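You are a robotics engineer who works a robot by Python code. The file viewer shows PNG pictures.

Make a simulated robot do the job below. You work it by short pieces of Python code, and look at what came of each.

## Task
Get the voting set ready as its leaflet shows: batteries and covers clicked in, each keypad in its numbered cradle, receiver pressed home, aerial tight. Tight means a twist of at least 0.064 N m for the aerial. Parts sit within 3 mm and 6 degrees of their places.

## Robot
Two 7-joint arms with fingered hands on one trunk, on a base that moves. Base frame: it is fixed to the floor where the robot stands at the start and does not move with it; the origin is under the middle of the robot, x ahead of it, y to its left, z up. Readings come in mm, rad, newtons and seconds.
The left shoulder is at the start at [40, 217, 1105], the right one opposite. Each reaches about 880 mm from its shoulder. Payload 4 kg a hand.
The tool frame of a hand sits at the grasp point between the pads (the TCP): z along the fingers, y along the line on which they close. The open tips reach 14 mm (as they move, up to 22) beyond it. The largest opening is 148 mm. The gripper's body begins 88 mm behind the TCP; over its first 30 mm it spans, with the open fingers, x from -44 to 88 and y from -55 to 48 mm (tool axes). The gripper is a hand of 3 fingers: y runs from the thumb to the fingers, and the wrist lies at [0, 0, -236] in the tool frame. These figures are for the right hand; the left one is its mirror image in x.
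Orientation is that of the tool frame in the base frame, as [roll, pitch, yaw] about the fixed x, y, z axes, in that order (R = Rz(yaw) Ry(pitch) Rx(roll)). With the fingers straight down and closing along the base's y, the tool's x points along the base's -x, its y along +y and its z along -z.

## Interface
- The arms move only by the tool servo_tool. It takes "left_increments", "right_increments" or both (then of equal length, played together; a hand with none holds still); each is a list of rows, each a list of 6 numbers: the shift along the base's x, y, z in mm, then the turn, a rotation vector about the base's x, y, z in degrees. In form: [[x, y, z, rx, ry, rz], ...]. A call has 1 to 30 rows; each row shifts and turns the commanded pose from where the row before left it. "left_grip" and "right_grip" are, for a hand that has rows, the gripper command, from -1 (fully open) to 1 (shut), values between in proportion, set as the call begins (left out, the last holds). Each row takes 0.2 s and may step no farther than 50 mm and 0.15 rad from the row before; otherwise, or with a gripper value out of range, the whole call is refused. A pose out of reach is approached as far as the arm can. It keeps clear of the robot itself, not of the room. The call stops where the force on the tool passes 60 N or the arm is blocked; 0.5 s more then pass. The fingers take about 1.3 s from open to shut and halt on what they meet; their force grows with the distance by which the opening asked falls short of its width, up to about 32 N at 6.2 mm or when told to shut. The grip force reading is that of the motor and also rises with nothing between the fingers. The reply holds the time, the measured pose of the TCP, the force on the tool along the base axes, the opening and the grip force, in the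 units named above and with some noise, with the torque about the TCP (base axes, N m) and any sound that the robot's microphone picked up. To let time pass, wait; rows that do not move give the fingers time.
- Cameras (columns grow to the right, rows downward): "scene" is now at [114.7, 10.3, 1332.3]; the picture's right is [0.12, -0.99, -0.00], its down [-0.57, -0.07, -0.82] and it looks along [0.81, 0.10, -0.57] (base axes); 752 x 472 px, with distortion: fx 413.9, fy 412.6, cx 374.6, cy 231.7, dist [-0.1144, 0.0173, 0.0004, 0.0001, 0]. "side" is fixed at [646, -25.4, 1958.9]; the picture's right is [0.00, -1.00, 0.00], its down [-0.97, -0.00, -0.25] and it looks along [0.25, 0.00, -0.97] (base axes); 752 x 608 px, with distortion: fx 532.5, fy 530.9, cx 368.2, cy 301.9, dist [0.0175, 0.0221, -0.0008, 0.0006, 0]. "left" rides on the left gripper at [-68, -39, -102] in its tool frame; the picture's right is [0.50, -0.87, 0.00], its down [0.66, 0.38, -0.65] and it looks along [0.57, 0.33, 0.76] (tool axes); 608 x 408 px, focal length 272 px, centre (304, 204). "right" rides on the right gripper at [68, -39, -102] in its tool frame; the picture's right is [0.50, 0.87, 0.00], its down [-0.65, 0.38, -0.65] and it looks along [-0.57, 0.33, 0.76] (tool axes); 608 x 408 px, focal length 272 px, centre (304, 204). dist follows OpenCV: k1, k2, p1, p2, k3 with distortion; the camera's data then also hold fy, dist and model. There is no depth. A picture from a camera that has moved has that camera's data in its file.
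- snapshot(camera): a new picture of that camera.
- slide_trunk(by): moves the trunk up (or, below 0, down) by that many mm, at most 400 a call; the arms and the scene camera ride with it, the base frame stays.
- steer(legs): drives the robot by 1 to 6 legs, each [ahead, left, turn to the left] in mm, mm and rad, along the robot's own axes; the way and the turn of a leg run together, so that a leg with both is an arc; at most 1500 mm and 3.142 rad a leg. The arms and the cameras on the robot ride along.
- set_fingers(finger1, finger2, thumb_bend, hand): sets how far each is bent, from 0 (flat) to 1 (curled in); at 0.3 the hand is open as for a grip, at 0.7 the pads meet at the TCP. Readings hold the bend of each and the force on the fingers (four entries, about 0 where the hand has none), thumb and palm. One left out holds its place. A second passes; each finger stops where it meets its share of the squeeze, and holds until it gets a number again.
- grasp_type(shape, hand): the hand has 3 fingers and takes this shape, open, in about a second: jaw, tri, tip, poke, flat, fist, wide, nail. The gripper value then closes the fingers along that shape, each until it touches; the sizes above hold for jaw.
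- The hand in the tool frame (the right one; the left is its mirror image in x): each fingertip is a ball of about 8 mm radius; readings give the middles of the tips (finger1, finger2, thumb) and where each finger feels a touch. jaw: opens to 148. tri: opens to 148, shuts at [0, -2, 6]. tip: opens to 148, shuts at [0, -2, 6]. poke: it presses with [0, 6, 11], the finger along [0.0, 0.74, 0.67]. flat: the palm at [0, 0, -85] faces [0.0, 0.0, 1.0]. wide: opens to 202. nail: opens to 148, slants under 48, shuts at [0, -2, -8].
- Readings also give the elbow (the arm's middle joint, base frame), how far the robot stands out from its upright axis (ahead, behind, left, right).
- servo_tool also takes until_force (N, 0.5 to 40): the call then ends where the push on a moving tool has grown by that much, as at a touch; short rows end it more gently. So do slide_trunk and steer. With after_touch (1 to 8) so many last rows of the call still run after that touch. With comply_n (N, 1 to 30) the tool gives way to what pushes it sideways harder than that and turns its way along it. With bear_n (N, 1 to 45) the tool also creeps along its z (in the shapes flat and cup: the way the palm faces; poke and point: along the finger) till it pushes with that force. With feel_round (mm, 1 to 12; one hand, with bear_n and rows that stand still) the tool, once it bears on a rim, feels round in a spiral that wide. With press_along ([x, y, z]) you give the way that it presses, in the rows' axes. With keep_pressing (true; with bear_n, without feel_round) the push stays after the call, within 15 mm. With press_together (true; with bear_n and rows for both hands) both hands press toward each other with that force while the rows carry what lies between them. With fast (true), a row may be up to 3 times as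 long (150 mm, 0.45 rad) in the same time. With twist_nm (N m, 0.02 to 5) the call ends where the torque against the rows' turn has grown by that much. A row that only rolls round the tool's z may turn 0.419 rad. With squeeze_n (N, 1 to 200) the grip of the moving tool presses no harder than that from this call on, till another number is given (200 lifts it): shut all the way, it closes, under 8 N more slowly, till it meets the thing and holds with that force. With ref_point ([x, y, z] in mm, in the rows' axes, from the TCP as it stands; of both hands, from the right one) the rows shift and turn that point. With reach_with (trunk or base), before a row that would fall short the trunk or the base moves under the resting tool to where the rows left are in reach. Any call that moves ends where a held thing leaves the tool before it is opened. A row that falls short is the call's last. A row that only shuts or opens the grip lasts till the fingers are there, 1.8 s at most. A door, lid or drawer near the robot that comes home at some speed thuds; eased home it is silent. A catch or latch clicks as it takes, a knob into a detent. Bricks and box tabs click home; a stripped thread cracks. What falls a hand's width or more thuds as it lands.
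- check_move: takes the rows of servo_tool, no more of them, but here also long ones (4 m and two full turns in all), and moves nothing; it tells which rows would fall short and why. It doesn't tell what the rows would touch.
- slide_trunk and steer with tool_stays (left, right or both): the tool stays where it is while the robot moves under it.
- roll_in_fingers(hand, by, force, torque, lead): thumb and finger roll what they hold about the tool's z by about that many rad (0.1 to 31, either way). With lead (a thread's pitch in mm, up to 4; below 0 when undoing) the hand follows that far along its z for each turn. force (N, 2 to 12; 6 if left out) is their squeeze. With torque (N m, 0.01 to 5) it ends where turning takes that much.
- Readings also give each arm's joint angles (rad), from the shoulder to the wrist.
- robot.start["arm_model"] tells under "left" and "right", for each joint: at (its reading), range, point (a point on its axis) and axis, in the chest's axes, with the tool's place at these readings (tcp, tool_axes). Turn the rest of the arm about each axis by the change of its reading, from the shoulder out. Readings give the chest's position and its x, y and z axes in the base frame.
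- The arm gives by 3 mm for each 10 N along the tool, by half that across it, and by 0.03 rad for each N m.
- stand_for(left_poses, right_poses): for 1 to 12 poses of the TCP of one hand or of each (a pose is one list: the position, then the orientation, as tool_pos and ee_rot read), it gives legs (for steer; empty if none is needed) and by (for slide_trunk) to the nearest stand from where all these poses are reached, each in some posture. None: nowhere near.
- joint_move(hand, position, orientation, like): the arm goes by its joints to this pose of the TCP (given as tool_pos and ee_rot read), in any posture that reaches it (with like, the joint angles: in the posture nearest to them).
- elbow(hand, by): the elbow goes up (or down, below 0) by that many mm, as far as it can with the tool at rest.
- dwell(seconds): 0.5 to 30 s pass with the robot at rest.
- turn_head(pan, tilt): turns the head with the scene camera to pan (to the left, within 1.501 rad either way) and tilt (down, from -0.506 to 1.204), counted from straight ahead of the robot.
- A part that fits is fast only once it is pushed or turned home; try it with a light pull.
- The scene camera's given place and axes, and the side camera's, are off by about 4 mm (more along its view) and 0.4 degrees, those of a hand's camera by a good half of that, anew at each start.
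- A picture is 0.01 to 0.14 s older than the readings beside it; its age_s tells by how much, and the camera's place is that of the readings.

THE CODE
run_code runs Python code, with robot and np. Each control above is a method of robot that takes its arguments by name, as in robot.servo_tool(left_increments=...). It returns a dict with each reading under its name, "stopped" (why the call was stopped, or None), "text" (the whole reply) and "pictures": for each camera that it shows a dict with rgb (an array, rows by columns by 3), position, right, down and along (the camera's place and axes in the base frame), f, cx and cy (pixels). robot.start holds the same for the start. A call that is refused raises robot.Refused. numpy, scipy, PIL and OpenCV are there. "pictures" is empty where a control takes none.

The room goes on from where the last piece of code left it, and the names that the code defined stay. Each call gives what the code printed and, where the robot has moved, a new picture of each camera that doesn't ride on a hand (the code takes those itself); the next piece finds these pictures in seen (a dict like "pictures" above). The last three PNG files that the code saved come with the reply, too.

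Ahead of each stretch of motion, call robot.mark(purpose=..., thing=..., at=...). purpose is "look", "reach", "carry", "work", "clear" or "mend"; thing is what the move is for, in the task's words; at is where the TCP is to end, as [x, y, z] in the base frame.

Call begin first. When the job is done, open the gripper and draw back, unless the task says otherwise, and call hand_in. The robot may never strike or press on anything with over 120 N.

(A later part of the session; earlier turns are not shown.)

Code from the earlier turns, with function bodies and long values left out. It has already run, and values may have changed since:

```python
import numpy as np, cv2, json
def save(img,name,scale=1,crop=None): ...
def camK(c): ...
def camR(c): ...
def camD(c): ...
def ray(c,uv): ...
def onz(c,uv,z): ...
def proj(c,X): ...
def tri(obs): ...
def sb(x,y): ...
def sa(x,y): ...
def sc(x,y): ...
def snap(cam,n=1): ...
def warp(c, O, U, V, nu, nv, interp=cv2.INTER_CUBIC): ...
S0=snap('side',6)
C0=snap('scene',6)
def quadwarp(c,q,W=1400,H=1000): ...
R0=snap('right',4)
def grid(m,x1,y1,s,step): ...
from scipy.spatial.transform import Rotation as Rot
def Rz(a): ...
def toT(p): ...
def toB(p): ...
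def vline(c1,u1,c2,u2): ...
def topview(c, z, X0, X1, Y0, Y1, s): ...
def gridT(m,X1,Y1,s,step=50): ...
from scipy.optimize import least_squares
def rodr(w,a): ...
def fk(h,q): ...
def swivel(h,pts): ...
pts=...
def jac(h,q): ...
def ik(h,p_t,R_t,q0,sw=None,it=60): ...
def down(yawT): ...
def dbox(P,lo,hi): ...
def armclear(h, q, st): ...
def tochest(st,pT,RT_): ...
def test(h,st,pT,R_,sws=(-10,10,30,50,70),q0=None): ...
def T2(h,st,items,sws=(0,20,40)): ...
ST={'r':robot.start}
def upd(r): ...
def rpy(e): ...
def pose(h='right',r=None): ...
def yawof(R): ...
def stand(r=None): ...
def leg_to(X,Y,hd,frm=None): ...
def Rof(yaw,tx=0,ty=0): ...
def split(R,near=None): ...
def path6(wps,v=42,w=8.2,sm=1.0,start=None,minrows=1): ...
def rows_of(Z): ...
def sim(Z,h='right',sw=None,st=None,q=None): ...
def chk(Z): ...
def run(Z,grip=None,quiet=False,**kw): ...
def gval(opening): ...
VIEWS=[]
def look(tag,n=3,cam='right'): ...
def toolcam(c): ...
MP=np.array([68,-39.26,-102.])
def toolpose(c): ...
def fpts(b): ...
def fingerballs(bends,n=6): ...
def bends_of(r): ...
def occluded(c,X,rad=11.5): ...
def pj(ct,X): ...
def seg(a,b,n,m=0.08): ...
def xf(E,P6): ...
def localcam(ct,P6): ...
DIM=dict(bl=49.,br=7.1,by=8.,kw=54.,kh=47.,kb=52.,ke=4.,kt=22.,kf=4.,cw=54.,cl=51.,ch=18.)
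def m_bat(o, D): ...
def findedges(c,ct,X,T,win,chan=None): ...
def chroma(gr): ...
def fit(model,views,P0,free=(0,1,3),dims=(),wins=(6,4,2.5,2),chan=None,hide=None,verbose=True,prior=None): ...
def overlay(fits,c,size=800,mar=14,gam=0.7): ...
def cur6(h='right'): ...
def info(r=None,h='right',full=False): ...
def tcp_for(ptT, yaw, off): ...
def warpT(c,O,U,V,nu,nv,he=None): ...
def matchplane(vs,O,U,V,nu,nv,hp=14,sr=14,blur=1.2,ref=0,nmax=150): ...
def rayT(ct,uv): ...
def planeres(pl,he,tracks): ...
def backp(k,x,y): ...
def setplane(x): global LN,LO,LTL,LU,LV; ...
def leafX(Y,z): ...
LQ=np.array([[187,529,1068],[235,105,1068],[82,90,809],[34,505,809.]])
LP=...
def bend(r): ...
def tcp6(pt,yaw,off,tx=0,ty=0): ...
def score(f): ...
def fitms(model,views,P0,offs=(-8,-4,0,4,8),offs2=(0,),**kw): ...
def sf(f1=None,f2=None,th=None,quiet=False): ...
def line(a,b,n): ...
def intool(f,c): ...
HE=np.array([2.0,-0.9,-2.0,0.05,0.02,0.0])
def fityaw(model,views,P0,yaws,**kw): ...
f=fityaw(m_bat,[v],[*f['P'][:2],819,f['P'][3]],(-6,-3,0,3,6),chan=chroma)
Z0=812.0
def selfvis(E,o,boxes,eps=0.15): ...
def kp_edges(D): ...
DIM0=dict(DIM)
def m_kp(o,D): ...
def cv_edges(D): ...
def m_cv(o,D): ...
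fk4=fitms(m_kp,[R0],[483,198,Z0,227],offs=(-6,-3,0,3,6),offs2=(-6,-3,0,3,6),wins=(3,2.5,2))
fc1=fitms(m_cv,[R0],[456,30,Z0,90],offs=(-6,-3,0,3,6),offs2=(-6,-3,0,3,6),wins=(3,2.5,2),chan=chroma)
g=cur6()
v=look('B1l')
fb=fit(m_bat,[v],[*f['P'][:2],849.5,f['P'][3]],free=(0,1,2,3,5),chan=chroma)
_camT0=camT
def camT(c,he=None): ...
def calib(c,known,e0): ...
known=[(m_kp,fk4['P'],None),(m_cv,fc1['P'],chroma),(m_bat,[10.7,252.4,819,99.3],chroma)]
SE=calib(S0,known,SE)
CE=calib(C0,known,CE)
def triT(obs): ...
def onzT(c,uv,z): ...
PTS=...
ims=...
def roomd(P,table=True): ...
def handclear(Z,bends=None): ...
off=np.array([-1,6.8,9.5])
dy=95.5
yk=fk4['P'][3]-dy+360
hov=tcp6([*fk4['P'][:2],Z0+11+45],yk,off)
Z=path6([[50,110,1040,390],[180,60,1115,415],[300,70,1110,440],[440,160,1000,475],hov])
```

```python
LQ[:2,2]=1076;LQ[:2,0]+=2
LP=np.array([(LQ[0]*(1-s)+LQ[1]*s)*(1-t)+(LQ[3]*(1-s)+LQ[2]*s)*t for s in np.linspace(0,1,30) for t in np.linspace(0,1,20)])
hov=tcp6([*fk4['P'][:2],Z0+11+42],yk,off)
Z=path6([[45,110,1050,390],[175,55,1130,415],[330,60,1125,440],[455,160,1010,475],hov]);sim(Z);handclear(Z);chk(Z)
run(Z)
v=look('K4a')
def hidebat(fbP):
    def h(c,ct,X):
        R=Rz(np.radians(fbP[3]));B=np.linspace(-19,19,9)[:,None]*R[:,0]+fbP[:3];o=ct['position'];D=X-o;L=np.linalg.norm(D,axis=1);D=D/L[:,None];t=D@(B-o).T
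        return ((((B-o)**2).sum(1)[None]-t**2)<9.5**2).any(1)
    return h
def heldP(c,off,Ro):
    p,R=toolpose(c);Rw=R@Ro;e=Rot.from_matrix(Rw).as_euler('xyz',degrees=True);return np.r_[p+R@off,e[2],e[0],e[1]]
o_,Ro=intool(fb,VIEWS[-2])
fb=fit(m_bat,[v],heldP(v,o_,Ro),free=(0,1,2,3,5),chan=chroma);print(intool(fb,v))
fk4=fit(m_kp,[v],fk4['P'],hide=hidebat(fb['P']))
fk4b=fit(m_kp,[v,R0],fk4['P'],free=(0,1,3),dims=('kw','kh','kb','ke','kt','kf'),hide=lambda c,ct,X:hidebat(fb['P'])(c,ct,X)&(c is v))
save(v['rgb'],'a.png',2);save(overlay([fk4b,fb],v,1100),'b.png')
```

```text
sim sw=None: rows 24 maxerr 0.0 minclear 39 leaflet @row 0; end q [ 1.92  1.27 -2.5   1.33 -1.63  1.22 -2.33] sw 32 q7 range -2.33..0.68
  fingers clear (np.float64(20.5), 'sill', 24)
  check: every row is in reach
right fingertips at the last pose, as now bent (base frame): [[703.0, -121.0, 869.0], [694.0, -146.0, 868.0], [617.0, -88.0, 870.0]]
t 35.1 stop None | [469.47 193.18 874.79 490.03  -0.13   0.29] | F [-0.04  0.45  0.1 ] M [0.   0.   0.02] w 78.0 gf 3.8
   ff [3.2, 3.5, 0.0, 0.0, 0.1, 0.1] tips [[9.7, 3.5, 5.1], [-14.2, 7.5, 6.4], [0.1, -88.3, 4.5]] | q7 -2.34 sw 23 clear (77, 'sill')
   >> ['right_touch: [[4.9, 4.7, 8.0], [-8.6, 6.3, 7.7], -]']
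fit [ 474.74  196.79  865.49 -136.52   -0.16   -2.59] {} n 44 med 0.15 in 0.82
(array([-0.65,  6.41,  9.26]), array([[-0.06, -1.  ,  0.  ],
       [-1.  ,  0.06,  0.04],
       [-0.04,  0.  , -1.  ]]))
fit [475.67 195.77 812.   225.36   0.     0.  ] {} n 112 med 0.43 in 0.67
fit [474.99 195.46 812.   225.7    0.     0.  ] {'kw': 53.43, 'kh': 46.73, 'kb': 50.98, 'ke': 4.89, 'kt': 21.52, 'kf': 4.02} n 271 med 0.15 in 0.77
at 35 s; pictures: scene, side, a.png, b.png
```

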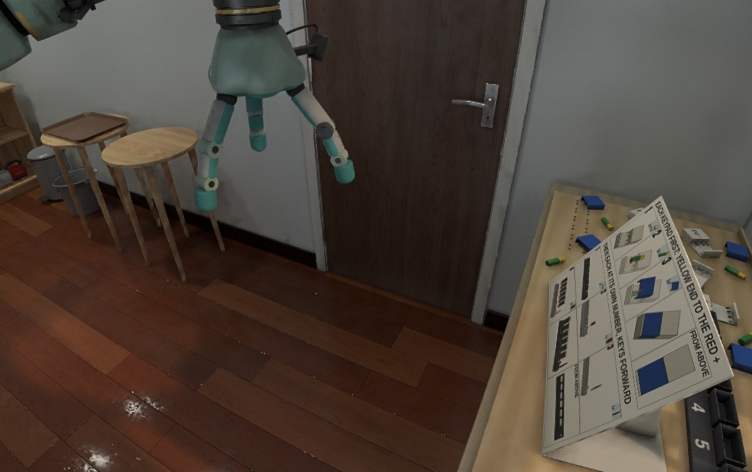

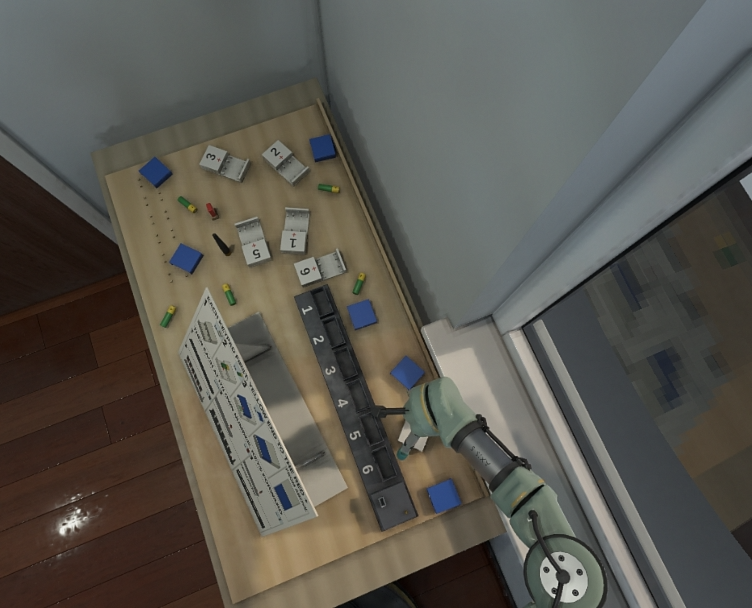

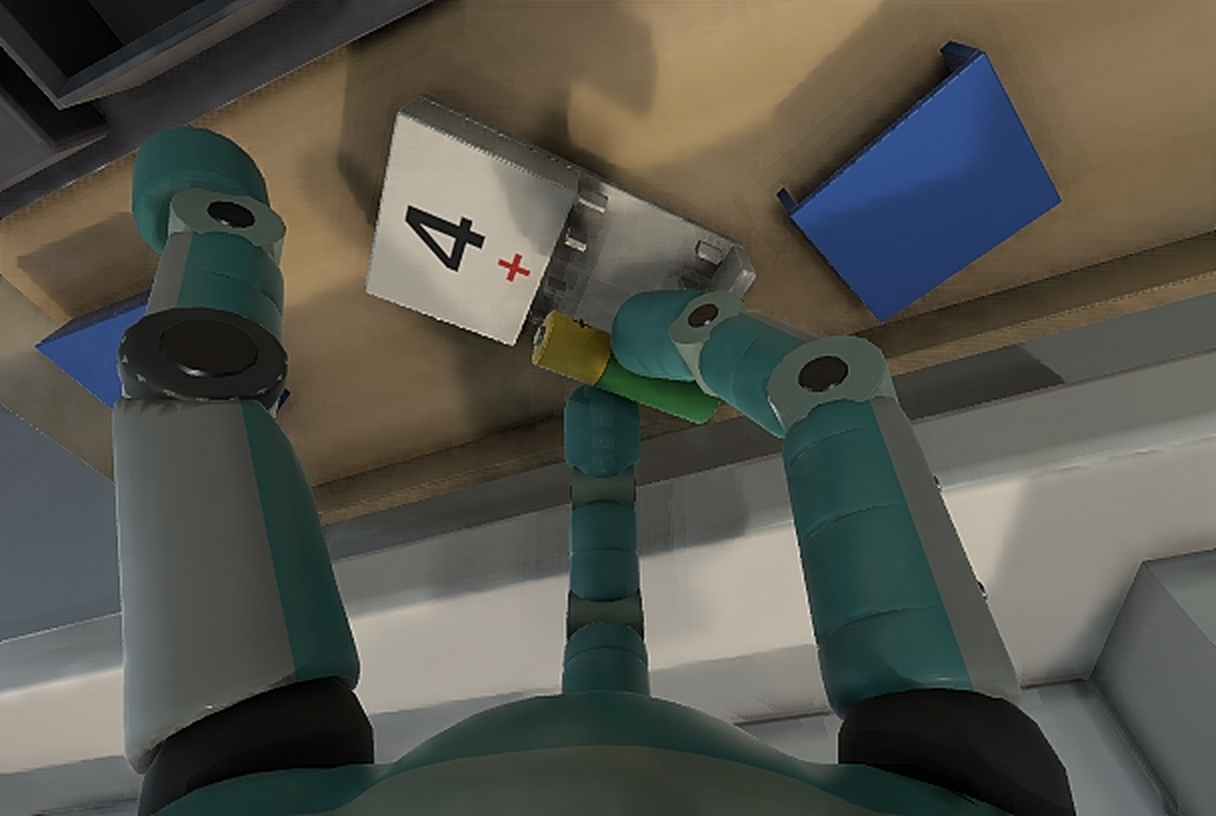

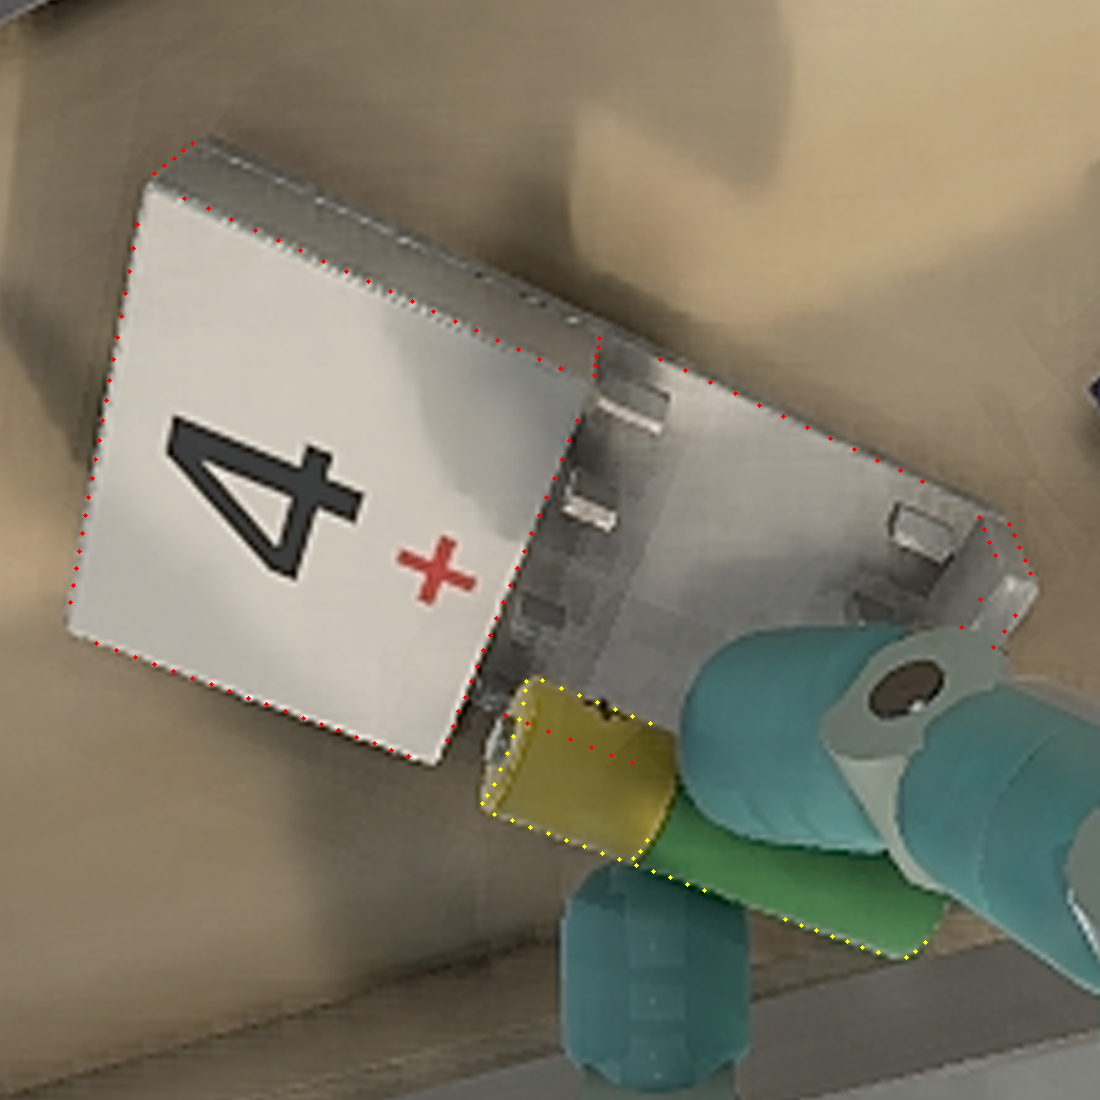

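```python
DIM.update(kw=53.6,kh=46.8,kb=51,ke=4.6,kt=21.7,kf=4)
def heldfit(model,v,o_,Ro,z=None,chan=chroma,verbose=False,free=(0,1,3,5),wins=(4,3,2)):
    # fit a held thing with its depth in the tool held at z (or free)
    P=heldP(v,o_,Ro)
    if z is not None:
        o2=np.array(o_,float);d=o2-(MP+HE[:3]);o2+=d*(z-o2[2])/d[2];P=heldP(v,o2,Ro)
    f=fit(model,[v],P,free=free,chan=chan,verbose=verbose,wins=wins);return f
def relpose(fa,fk):
    # pose of fa in the keypad's frame
    R=Rz(np.radians(fk['P'][3]));d=R.T@(fa['P'][:3]-fk['P'][:3]);return np.r_[d,(fa['P'][3]-fk['P'][3]+180)%360-180,fa['P'][4:6]]
def goal_from(fa,fk,want,c6=None,dyaw=0,sym=False):
    # TCP pose that puts the held thing fa at want (x,y,z in the keypad's frame), yaw matched, hand upright
    c6=cur6() if c6 is None else c6;off=Rof(*c6[3:]).T@(fa['P'][:3]-c6[:3]);per=180 if sym else 360
    dy=(fk['P'][3]+dyaw-fa['P'][3]+per/2)%per-per/2
    return tcp6(fk['P'][:3]+Rz(np.radians(fk['P'][3]))@np.array(want,float),c6[3]+dy,off)
o_,Ro=intool(fb,v);fb=heldfit(m_bat,v,o_,Ro,9.5,verbose=True);fk4=fit(m_kp,[v],fk4b['P'],hide=hidebat(fb['P']),wins=(3,2));print(relpose(fb,fk4))
g=goal_from(fb,fk4,[-0.35,0,33]);print(g)
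run(path6([g],v=9,sm=0.6))
v=look('K4b',4);o_,Ro=intool(fb,VIEWS[-2]);fb=heldfit(m_bat,v,o_,Ro,9.5,verbose=True);print(intool(fb,v)[0])
fk4=fit(m_kp,[v],fk4['P'],hide=hidebat(fb['P']),wins=(3,2));print(relpose(fb,fk4))
fk4b=fit(m_kp,[v,VIEWS[-2],R0],fk4['P'],free=(0,1,3),dims=('kw','kh','kb','ke','kt','kf'),hide=lambda c,ct,X:hidebat(heldP(c,*intool(fb,v)))(c,ct,X)&(c is not R0),wins=(3,2))
save(overlay([fk4,fb],v,1200),'b.png')
```

```text
fit [ 474.94  196.75  865.26 -136.46   -0.16   -2.44] {} n 44 med 0.13 in 0.82
fit [475.09 195.48 812.   225.59   0.     0.  ] {} n 111 med 0.2 in 0.87
[-0.8  -0.99 53.26 -2.05 -0.16 -2.44]
[469.94 191.95 854.5  492.08   0.     0.  ]
t 36.6 stop None | [468.89 192.28 852.94 492.35   0.27  -0.2 ] | F [ 0.21 -0.3  -0.1 ] M [-0.01  0.03  0.  ] w 78.0 gf 3.6
   ff [3.3, 3.3, 0.0, 0.1, 0.0, 0.0] tips [[9.7, 3.5, 5.1], [-14.2, 7.5, 6.4], [0.1, -88.3, 4.5]] | q7 -2.35 sw 25 clear (59, 'sill')
   >> ['right_touch: [[5.2, 4.1, 7.6], [-8.7, 6.1, 8.6], -]']
fit [ 474.34  196.18  843.48 -134.24   -0.11   -1.97] {} n 42 med 0.14 in 0.93
[-0.81  6.6   9.5 ]
fit [473.76 195.92 812.   225.44   0.     0.  ] {} n 107 med 0.42 in 0.71
[-0.6   0.23 31.48  0.32 -0.11 -1.97]
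fit [474.55 196.03 812.   225.6    0.     0.  ] {'kw': 53.53, 'kh': 47.47, 'kb': 51.17, 'ke': 4.98, 'kt': 20.57, 'kf': 2.71} n 372 med 0.24 in 0.71
at 37 s; pictures: scene, side, b.png
```

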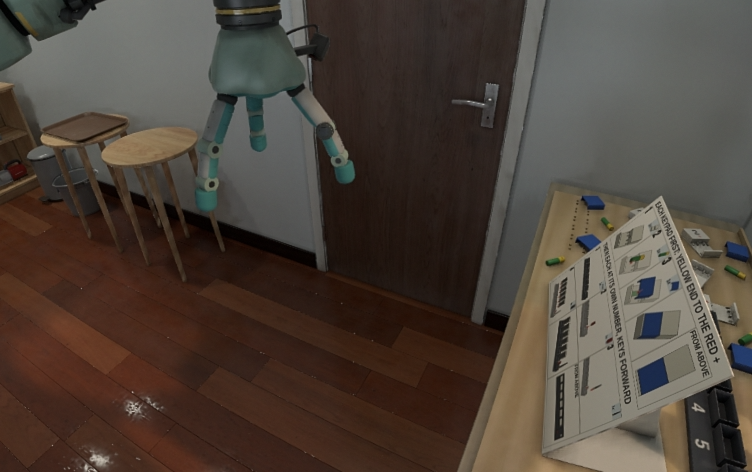

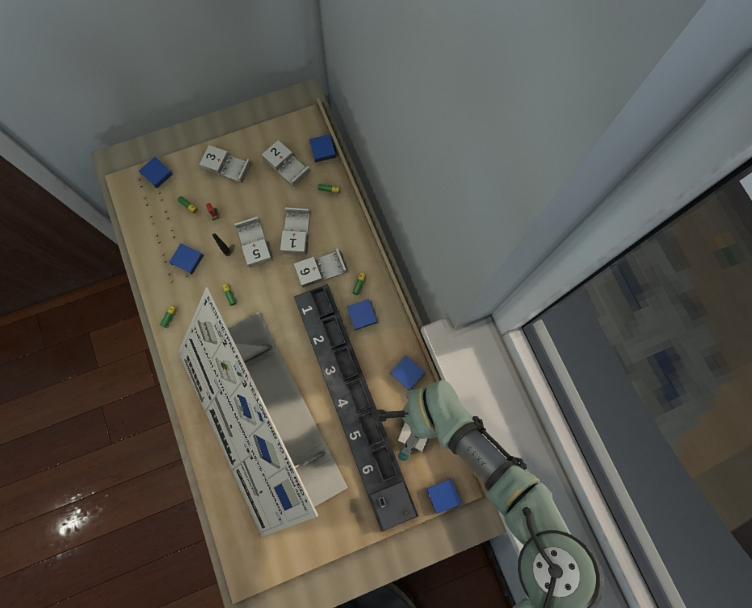

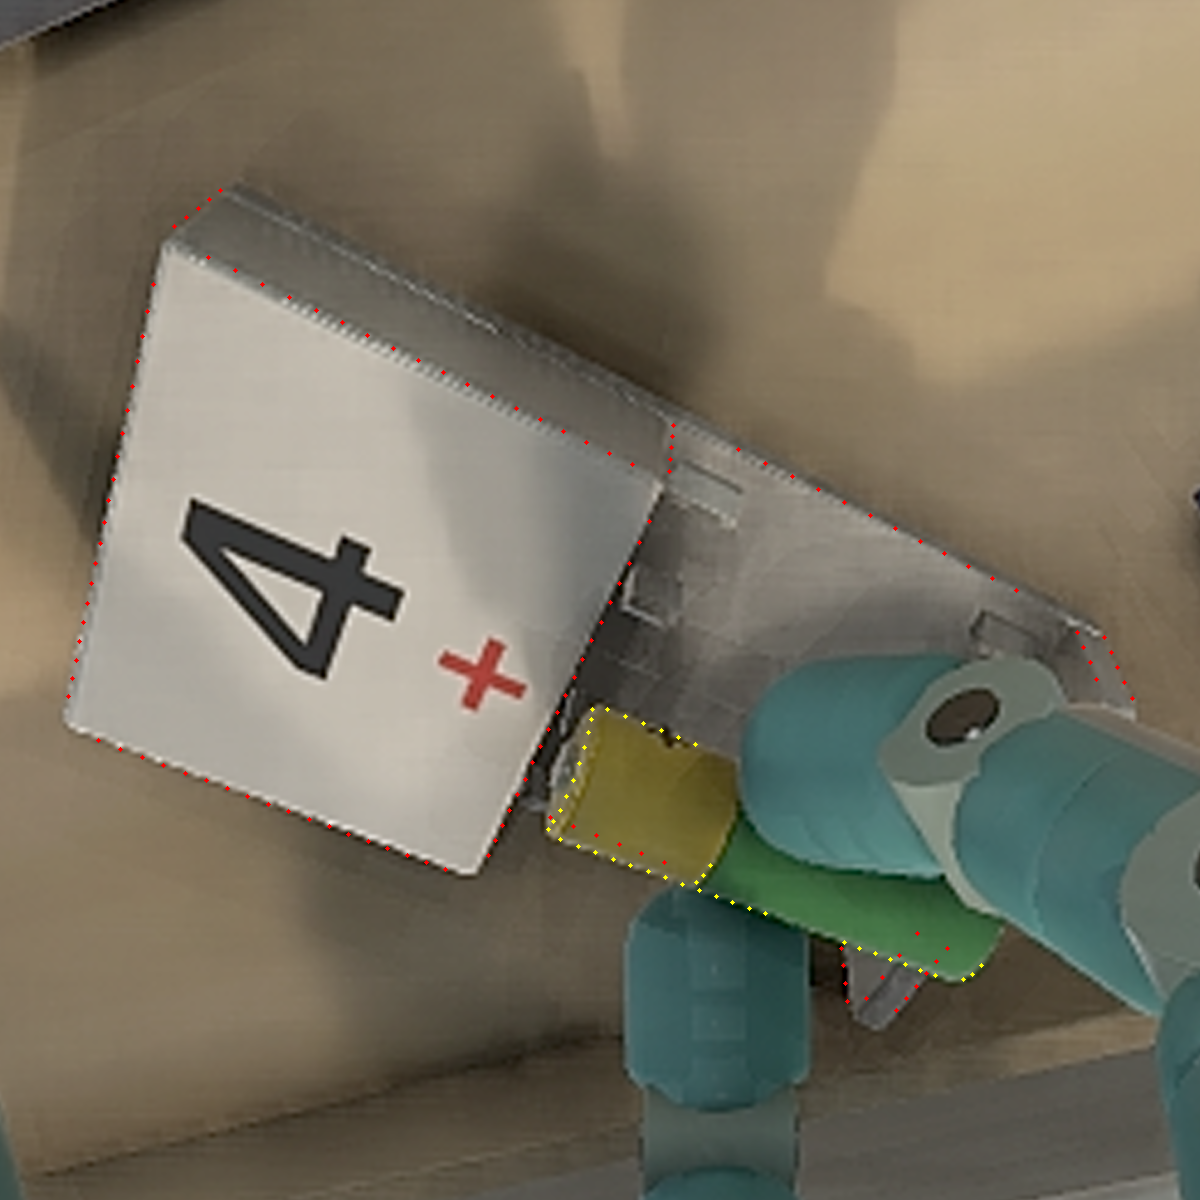

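```python
DIM.update(kc=0.6);DIM0=dict(DIM)
def kp_edges(D):
    w=D['kw']/2;b=D['kb']/2;h=b+D['kh'];e=-b-D['ke'];t=D['kt'];f_=D['kf'];E=[]
    E+=[seg([b,-w,t],[b,w,t],20),seg([h,-w,t],[h,w,t],20),seg([e,-w,t],[e,w,t],20),seg([-b,-w,t],[-b,w,t],12)]
    for s_ in(-1,1):
        y=s_*w;E+=[seg([b,y,t],[h,y,t],18),seg([e,y,0],[h,y,0],16,.05),seg([h,y,2],[h,y,t],5,.15),seg([b,y,f_],[b,y,t],5,.15),seg([e,y,2],[e,y,t],5,.15),seg([-b,y,f_],[-b,y,t],4,.2)]
    return np.vstack(E),[([b,-w,0],[h,w,t]),([e,-w,0],[-b,w,t]),([e,-w,0],[h,w,f_])]
for c in VIEWS[-2:]:
    hb=hidebat(heldP(c,*intool(fb,v)))
    fit(m_kp,[c],fk4b['P'],free=(0,1,2,3),hide=hb,wins=(3,2))
# side by side, rectified on the head's top
ims=[]
for c in VIEWS[-2:]:
    R=Rz(np.radians(225.6));im=warpT(c,np.array([474.6,195.8,833.5])+R@[80,35,0],-R[:,1]*0.1,-R[:,0]*0.1,700,1150)[0].clip(0,255).astype(np.uint8).copy()
    for xx in(72.3,25.5,-25.5,-30.1):cv2.line(im,(0,int((80-xx)*10)),(700,int((80-xx)*10)),(255,0,0),1)
    for yy in(26.8,0,-26.8):cv2.line(im,(int((35-yy)*10),0),(int((35-yy)*10),1150),(255,0,0),1)
    ims.append(im)
save(np.hstack(ims),'a.png')
for c in VIEWS[-2:]:print(toolpose(c)[0],pose('right',c['read'])[0])
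```

```text
fit [475.16 195.39 811.57 225.72   0.     0.  ] {} n 116 med 0.2 in 0.80
fit [473.9  195.65 810.81 225.87   0.     0.  ] {} n 110 med 0.24 in 0.82
[469.47 193.18 874.79] [469.73 192.76 874.9 ]
[468.89 192.28 852.94] [469.36 191.83 854.3 ]
at 37 s; pictures: a.png
```

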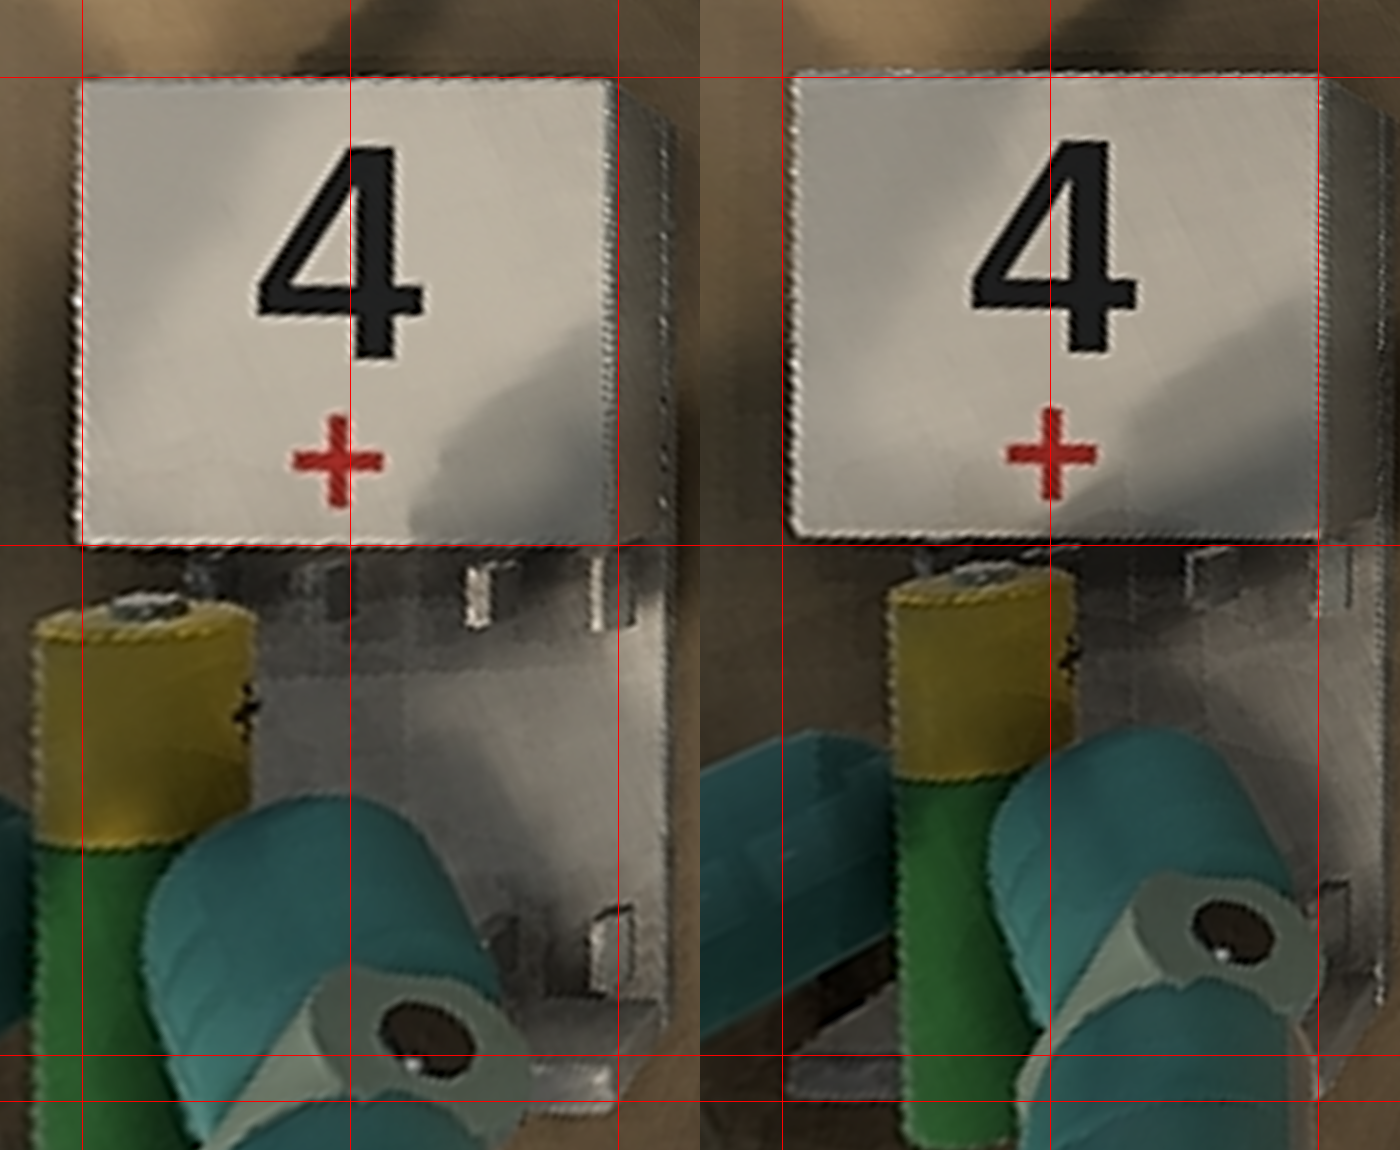

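```python
def rel(dT,n,dyaw=0,lead=None):
    c6=cur6();g=c6.copy();g[:3]+=dT;g[3]+=dyaw
    if lead is None:return line(c6,g,n)
    m=c6.copy();m[:3]+=lead;m[3]+=dyaw;g[:2]=m[:2]+np.array(dT)[:2]
    return np.vstack([c6[None],line(m,g,n)])
hx=Rz(np.radians(225.7))[:,0]
robot.mark(purpose='work',thing='battery',at=toB([469.3,192,832.5]).tolist())
run(rel([0,0,-22],10,lead=hx*0.3+[0,0,-0.5]),until_force=2.0)
v=look('K4c',3);fb=heldfit(m_bat,v,*intool(fb,VIEWS[-2]),9.5,verbose=True);print(intool(fb,v)[0])
fk4=fit(m_kp,[v],fk4['P'],free=(0,1,2,3),hide=hidebat(fb['P']),wins=(3,2));print(relpose(fb,fk4))
save(overlay([fk4,fb],v,1200),'b.png')
```

```text
t 39.1 stop stopped in row 10 (right hand): the force on the tool changed by as much as was asked; the commanded pose now lies on the row's line, as far along as the tool got | [469.65 189.79 839.03 492.42   0.12  -0.21] | F [-0.84  0.33  0.  ] M [0.02 0.05 0.04] w 78.1 gf 3.0
   ff [3.6, 3.4, 0.0, 0.0, 0.1, 0.1] tips [[9.7, 3.5, 5.1], [-14.6, 5.9, 6.3], [0.1, -88.3, 4.5]] | q7 -2.33 sw 27 clear (48, 'sill')
   >> ['right_touch: [[5.6, 5.7, 7.3], [-9.1, 5.4, 8.2], -]', "stopped in row 10 (right hand): the force on the tool changed by as much as was asked; the commanded pose now lies on the row's line, as far along as the tool got"]
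fit [ 475.06  194.09  829.56 -133.83    0.01   -2.12] {} n 43 med 0.21 in 0.81
[-0.47  6.86  9.5 ]
fit [474.06 194.58 812.31 225.85   0.     0.  ] {} n 114 med 0.44 in 0.61
[-0.34  1.06 17.24  0.32  0.01 -2.12]
at 39 s; pictures: scene, side, b.png
```

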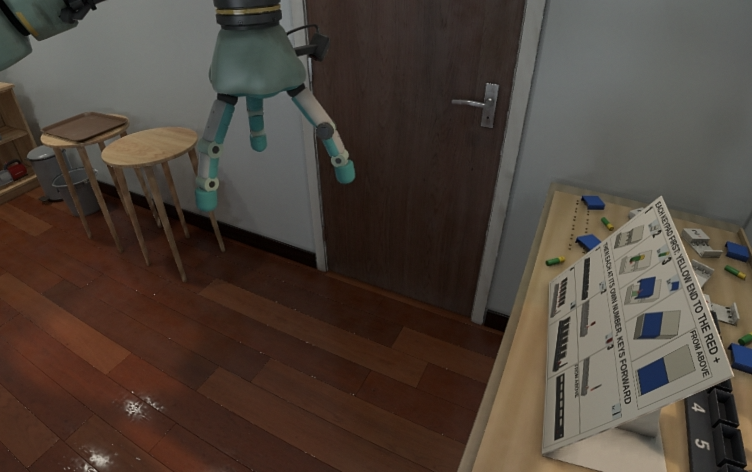

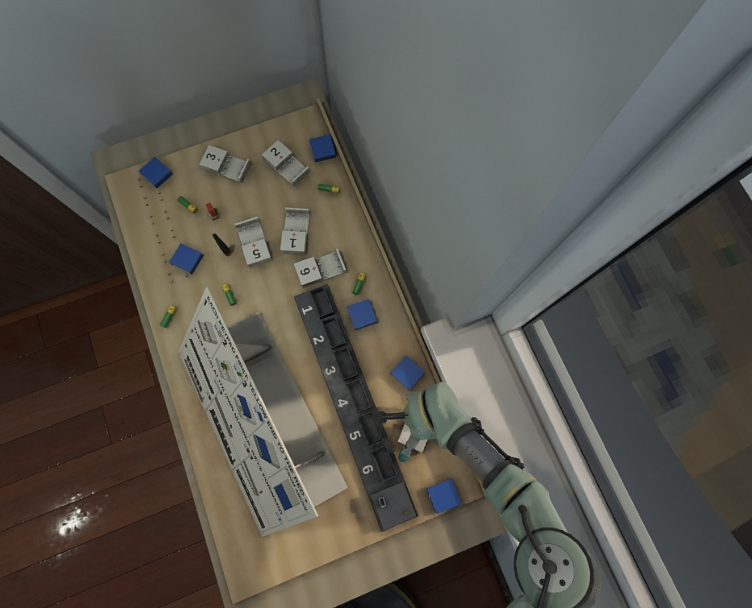

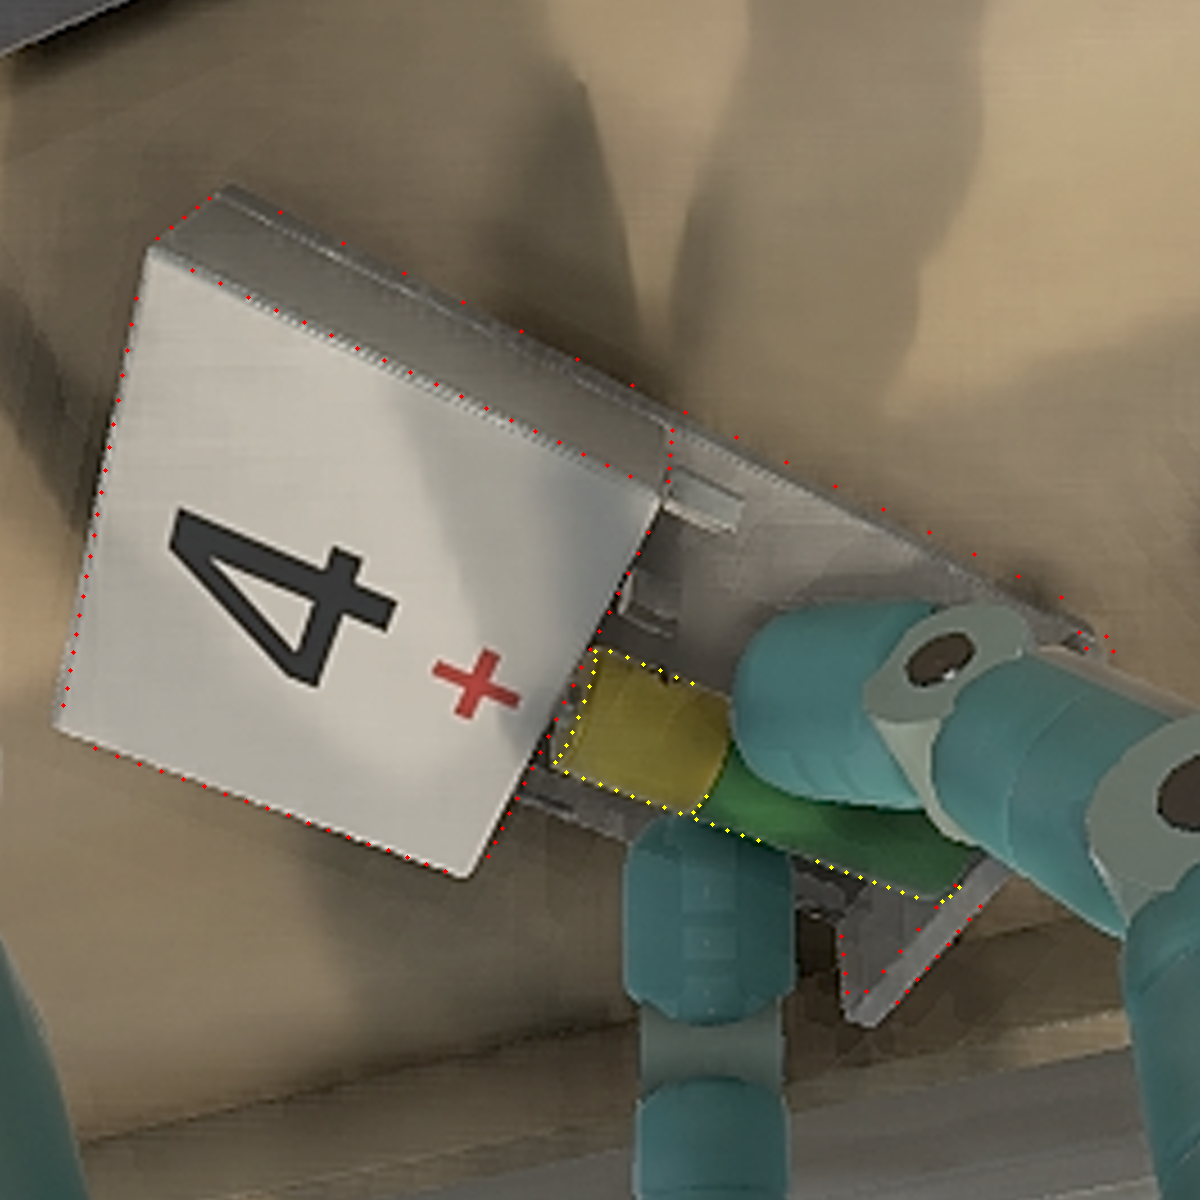

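```python
hy=Rz(np.radians(225.7))[:,1]
run(rel([0,0,-9],8,lead=-hy*1.0),until_force=6.0)
v=look('K4d',3);fb=heldfit(m_bat,v,*intool(fb,VIEWS[-2]),9.5,verbose=True);print(intool(fb,v)[0])
fk4=fit(m_kp,[v],fk4['P'],free=(0,1,2,3),hide=hidebat(fb['P']),wins=(3,2));print(relpose(fb,fk4))
save(overlay([fk4,fb],v,1200),'b.png')
```

```text
t 41.4 stop stopped in row 9 (right hand): the force on the tool changed by as much as was asked; the commanded pose now lies on the row's line, as far along as the tool got | [469.44 190.65 836.25 492.38   0.24  -0.19] | F [-1.07 -1.08  2.  ] M [-0.   -0.01 -0.01] w 77.0 gf 3.9
   ff [4.3, 3.8, 0.0, 0.0, 0.0, 0.0] tips [[9.7, 3.5, 5.1], [-14.3, 4.9, 5.3], [0.1, -88.3, 4.5]] | q7 -2.34 sw 26 clear (46, 'sill')
   >> ['right_touch: [[5.2, 4.1, 7.6], [-8.1, 4.7, 7.4], -]', "stopped in row 9 (right hand): the force on the tool changed by as much as was asked; the commanded pose now lies on the row's line, as far along as the tool got"]
fit [ 474.65  194.46  826.78 -132.52   -0.09    2.2 ] {} n 44 med 0.23 in 0.73
[-0.72  6.37  9.5 ]
fit [473.74 193.46 810.69 225.4    0.     0.  ] {} n 116 med 0.31 in 0.69
[-1.35 -0.06 16.1   2.09 -0.09  2.2 ]
at 41 s; pictures: scene, side, b.png
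```

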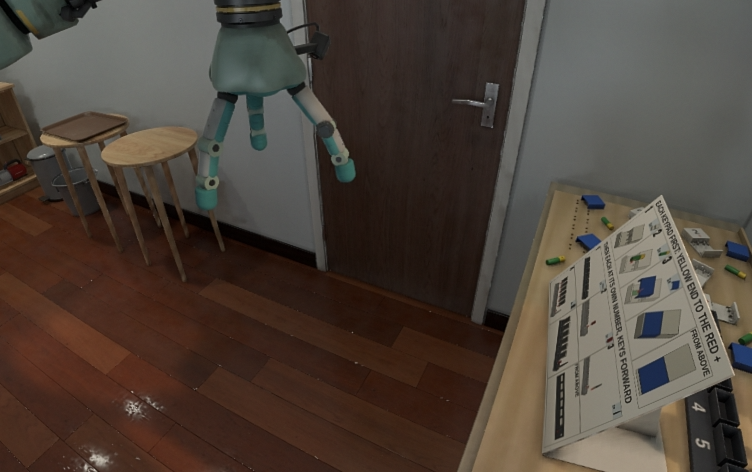

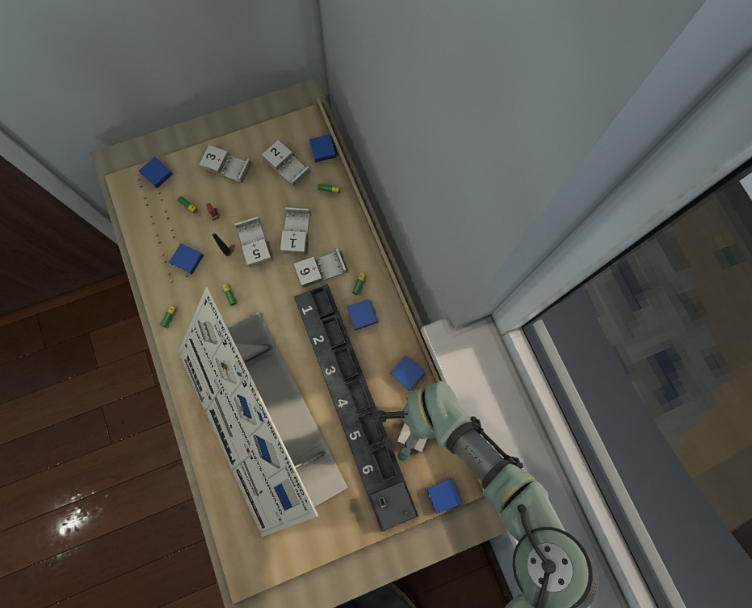

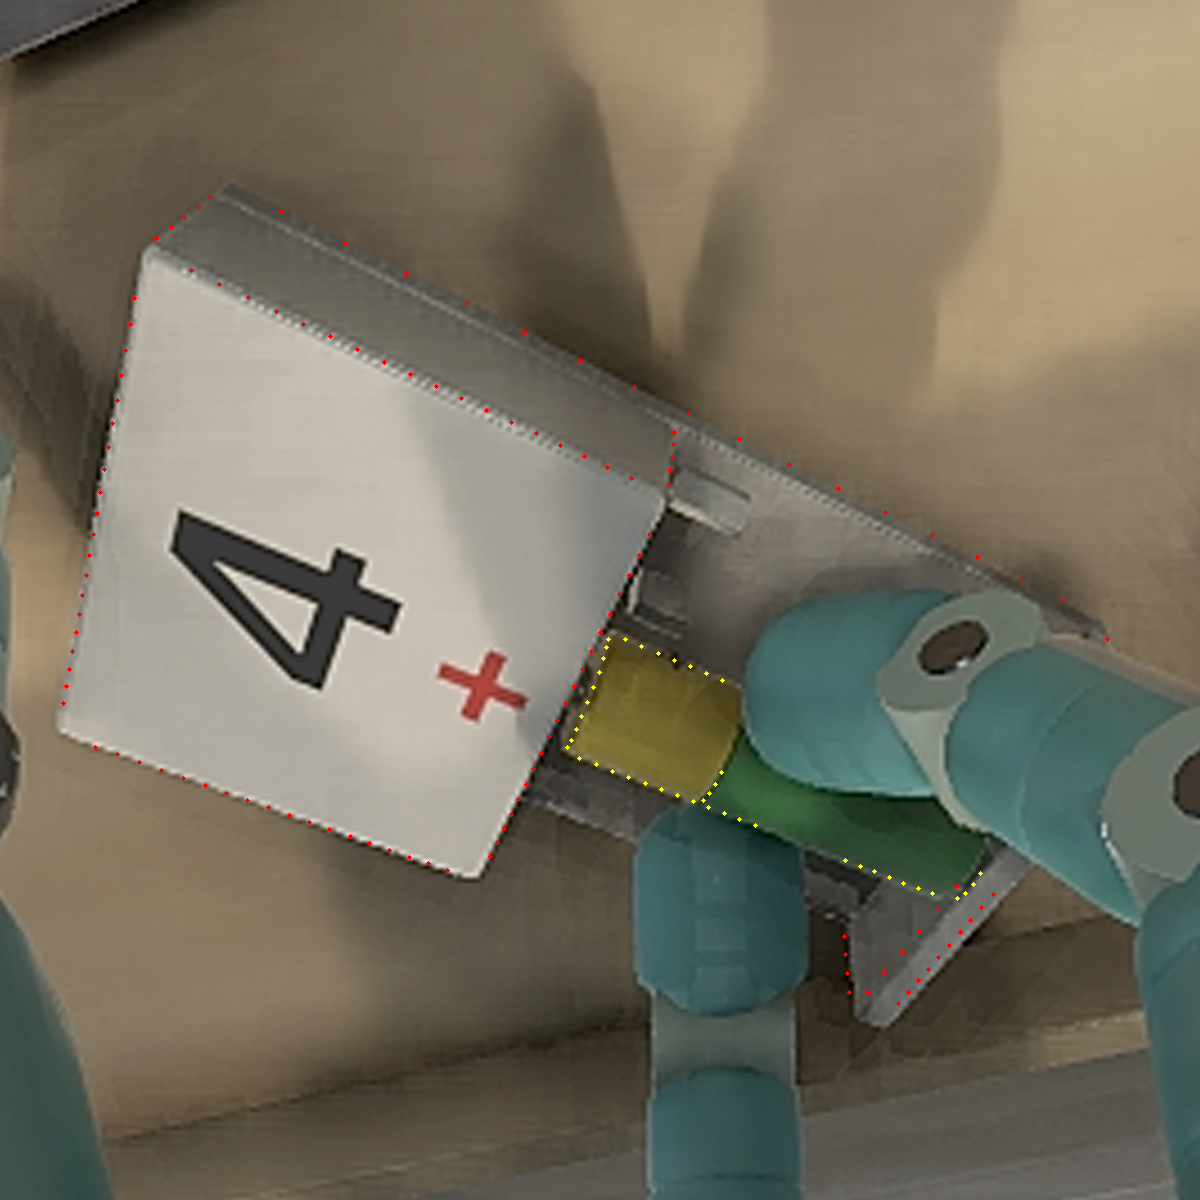

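```python
r=upd(robot.servo_tool(right_increments=[[0,0,0,0,0,0]],squeeze_n=32));info()
r=upd(robot.set_fingers(hand='right',finger1=0.9,finger2=0.9));info()
run(rel([0,0,-10],8),until_force=16.0)
v=look('K4e',3);fb=heldfit(m_bat,v,*intool(fb,VIEWS[-2]),None,verbose=True,free=(0,1,2,3,5),wins=(6,4,3,2));print(intool(fb,v)[0])
fk4=fit(m_kp,[v],fk4['P'],free=(0,1,2,3),hide=hidebat(fb['P']),wins=(6,4,3,2));print(relpose(fb,fk4))
save(overlay([fk4,fb],v,1200),'b.png')
```

```text
t 41.8 stop None | [470.66 190.3  836.4  492.43   0.15  -0.2 ] | F [-0.35 -0.08  2.6 ] M [ 0.01 -0.    0.01] w 74.5 gf 4.3
   ff [4.7, 3.8, 0.0, 0.0, 0.0, 0.0] tips [[9.7, 3.5, 5.1], [-14.3, 4.9, 5.3], [-0.6, -85.3, 5.2]] | q7 -2.35 sw 26 clear (46, 'sill')
   >> ['right_mean force: [-0.34, 0.87, 2.03]', 'right_touch: [[4.8, 3.7, 6.9], [-8.8, 5.6, 7.8], -]']
t 43.3 stop None | [469.72 190.97 837.08 492.4    0.21  -0.21] | F [ 0.95 -0.05  0.1 ] M [ 0.02 -0.07  0.02] w 69.6 gf 10.6
   ff [9.9, 10.1, 0.0, 0.0, 0.0, 0.0] tips [[10.3, -0.6, 3.6], [-12.6, 1.1, 3.3], [-0.6, -85.3, 5.2]] | q7 -2.34 sw 26 clear (45, 'sill')
   >> ['right_mean force: [0.17, 0.03, 0.66]', 'right_touch: [[4.9, -0.8, 4.4], [-7.8, 1.1, 6.0], -]']
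t 45.5 stop None | [467.71 191.76 830.91 492.5    0.4   -0.13] | F [0.64 1.36 6.7 ] M [-0.02 -0.01  0.  ] w 69.5 gf 13.0
   ff [13.0, 12.8, 0.0, 0.0, 0.2, 0.1] tips [[9.9, -1.1, 1.9], [-12.5, 1.6, 4.0], [-0.6, -85.3, 5.2]] | q7 -2.34 sw 27 clear (42, 'sill')
   >> ['right_touch: [[5.2, -0.5, 5.2], [-8.1, 1.1, 6.1], -]', 'heard: snap']
fit [ 473.62  194.44  820.33 -124.42   -0.24    6.58] {} n 27 med 0.11 in 0.78
[-2.05  6.1  10.61]
fit [474.68 192.96 806.48 228.08   0.     0.  ] {} n 104 med 0.57 in 0.51
[-0.39 -1.78 13.85  7.5  -0.24  6.58]
at 45 s; pictures: scene, side, b.png
```

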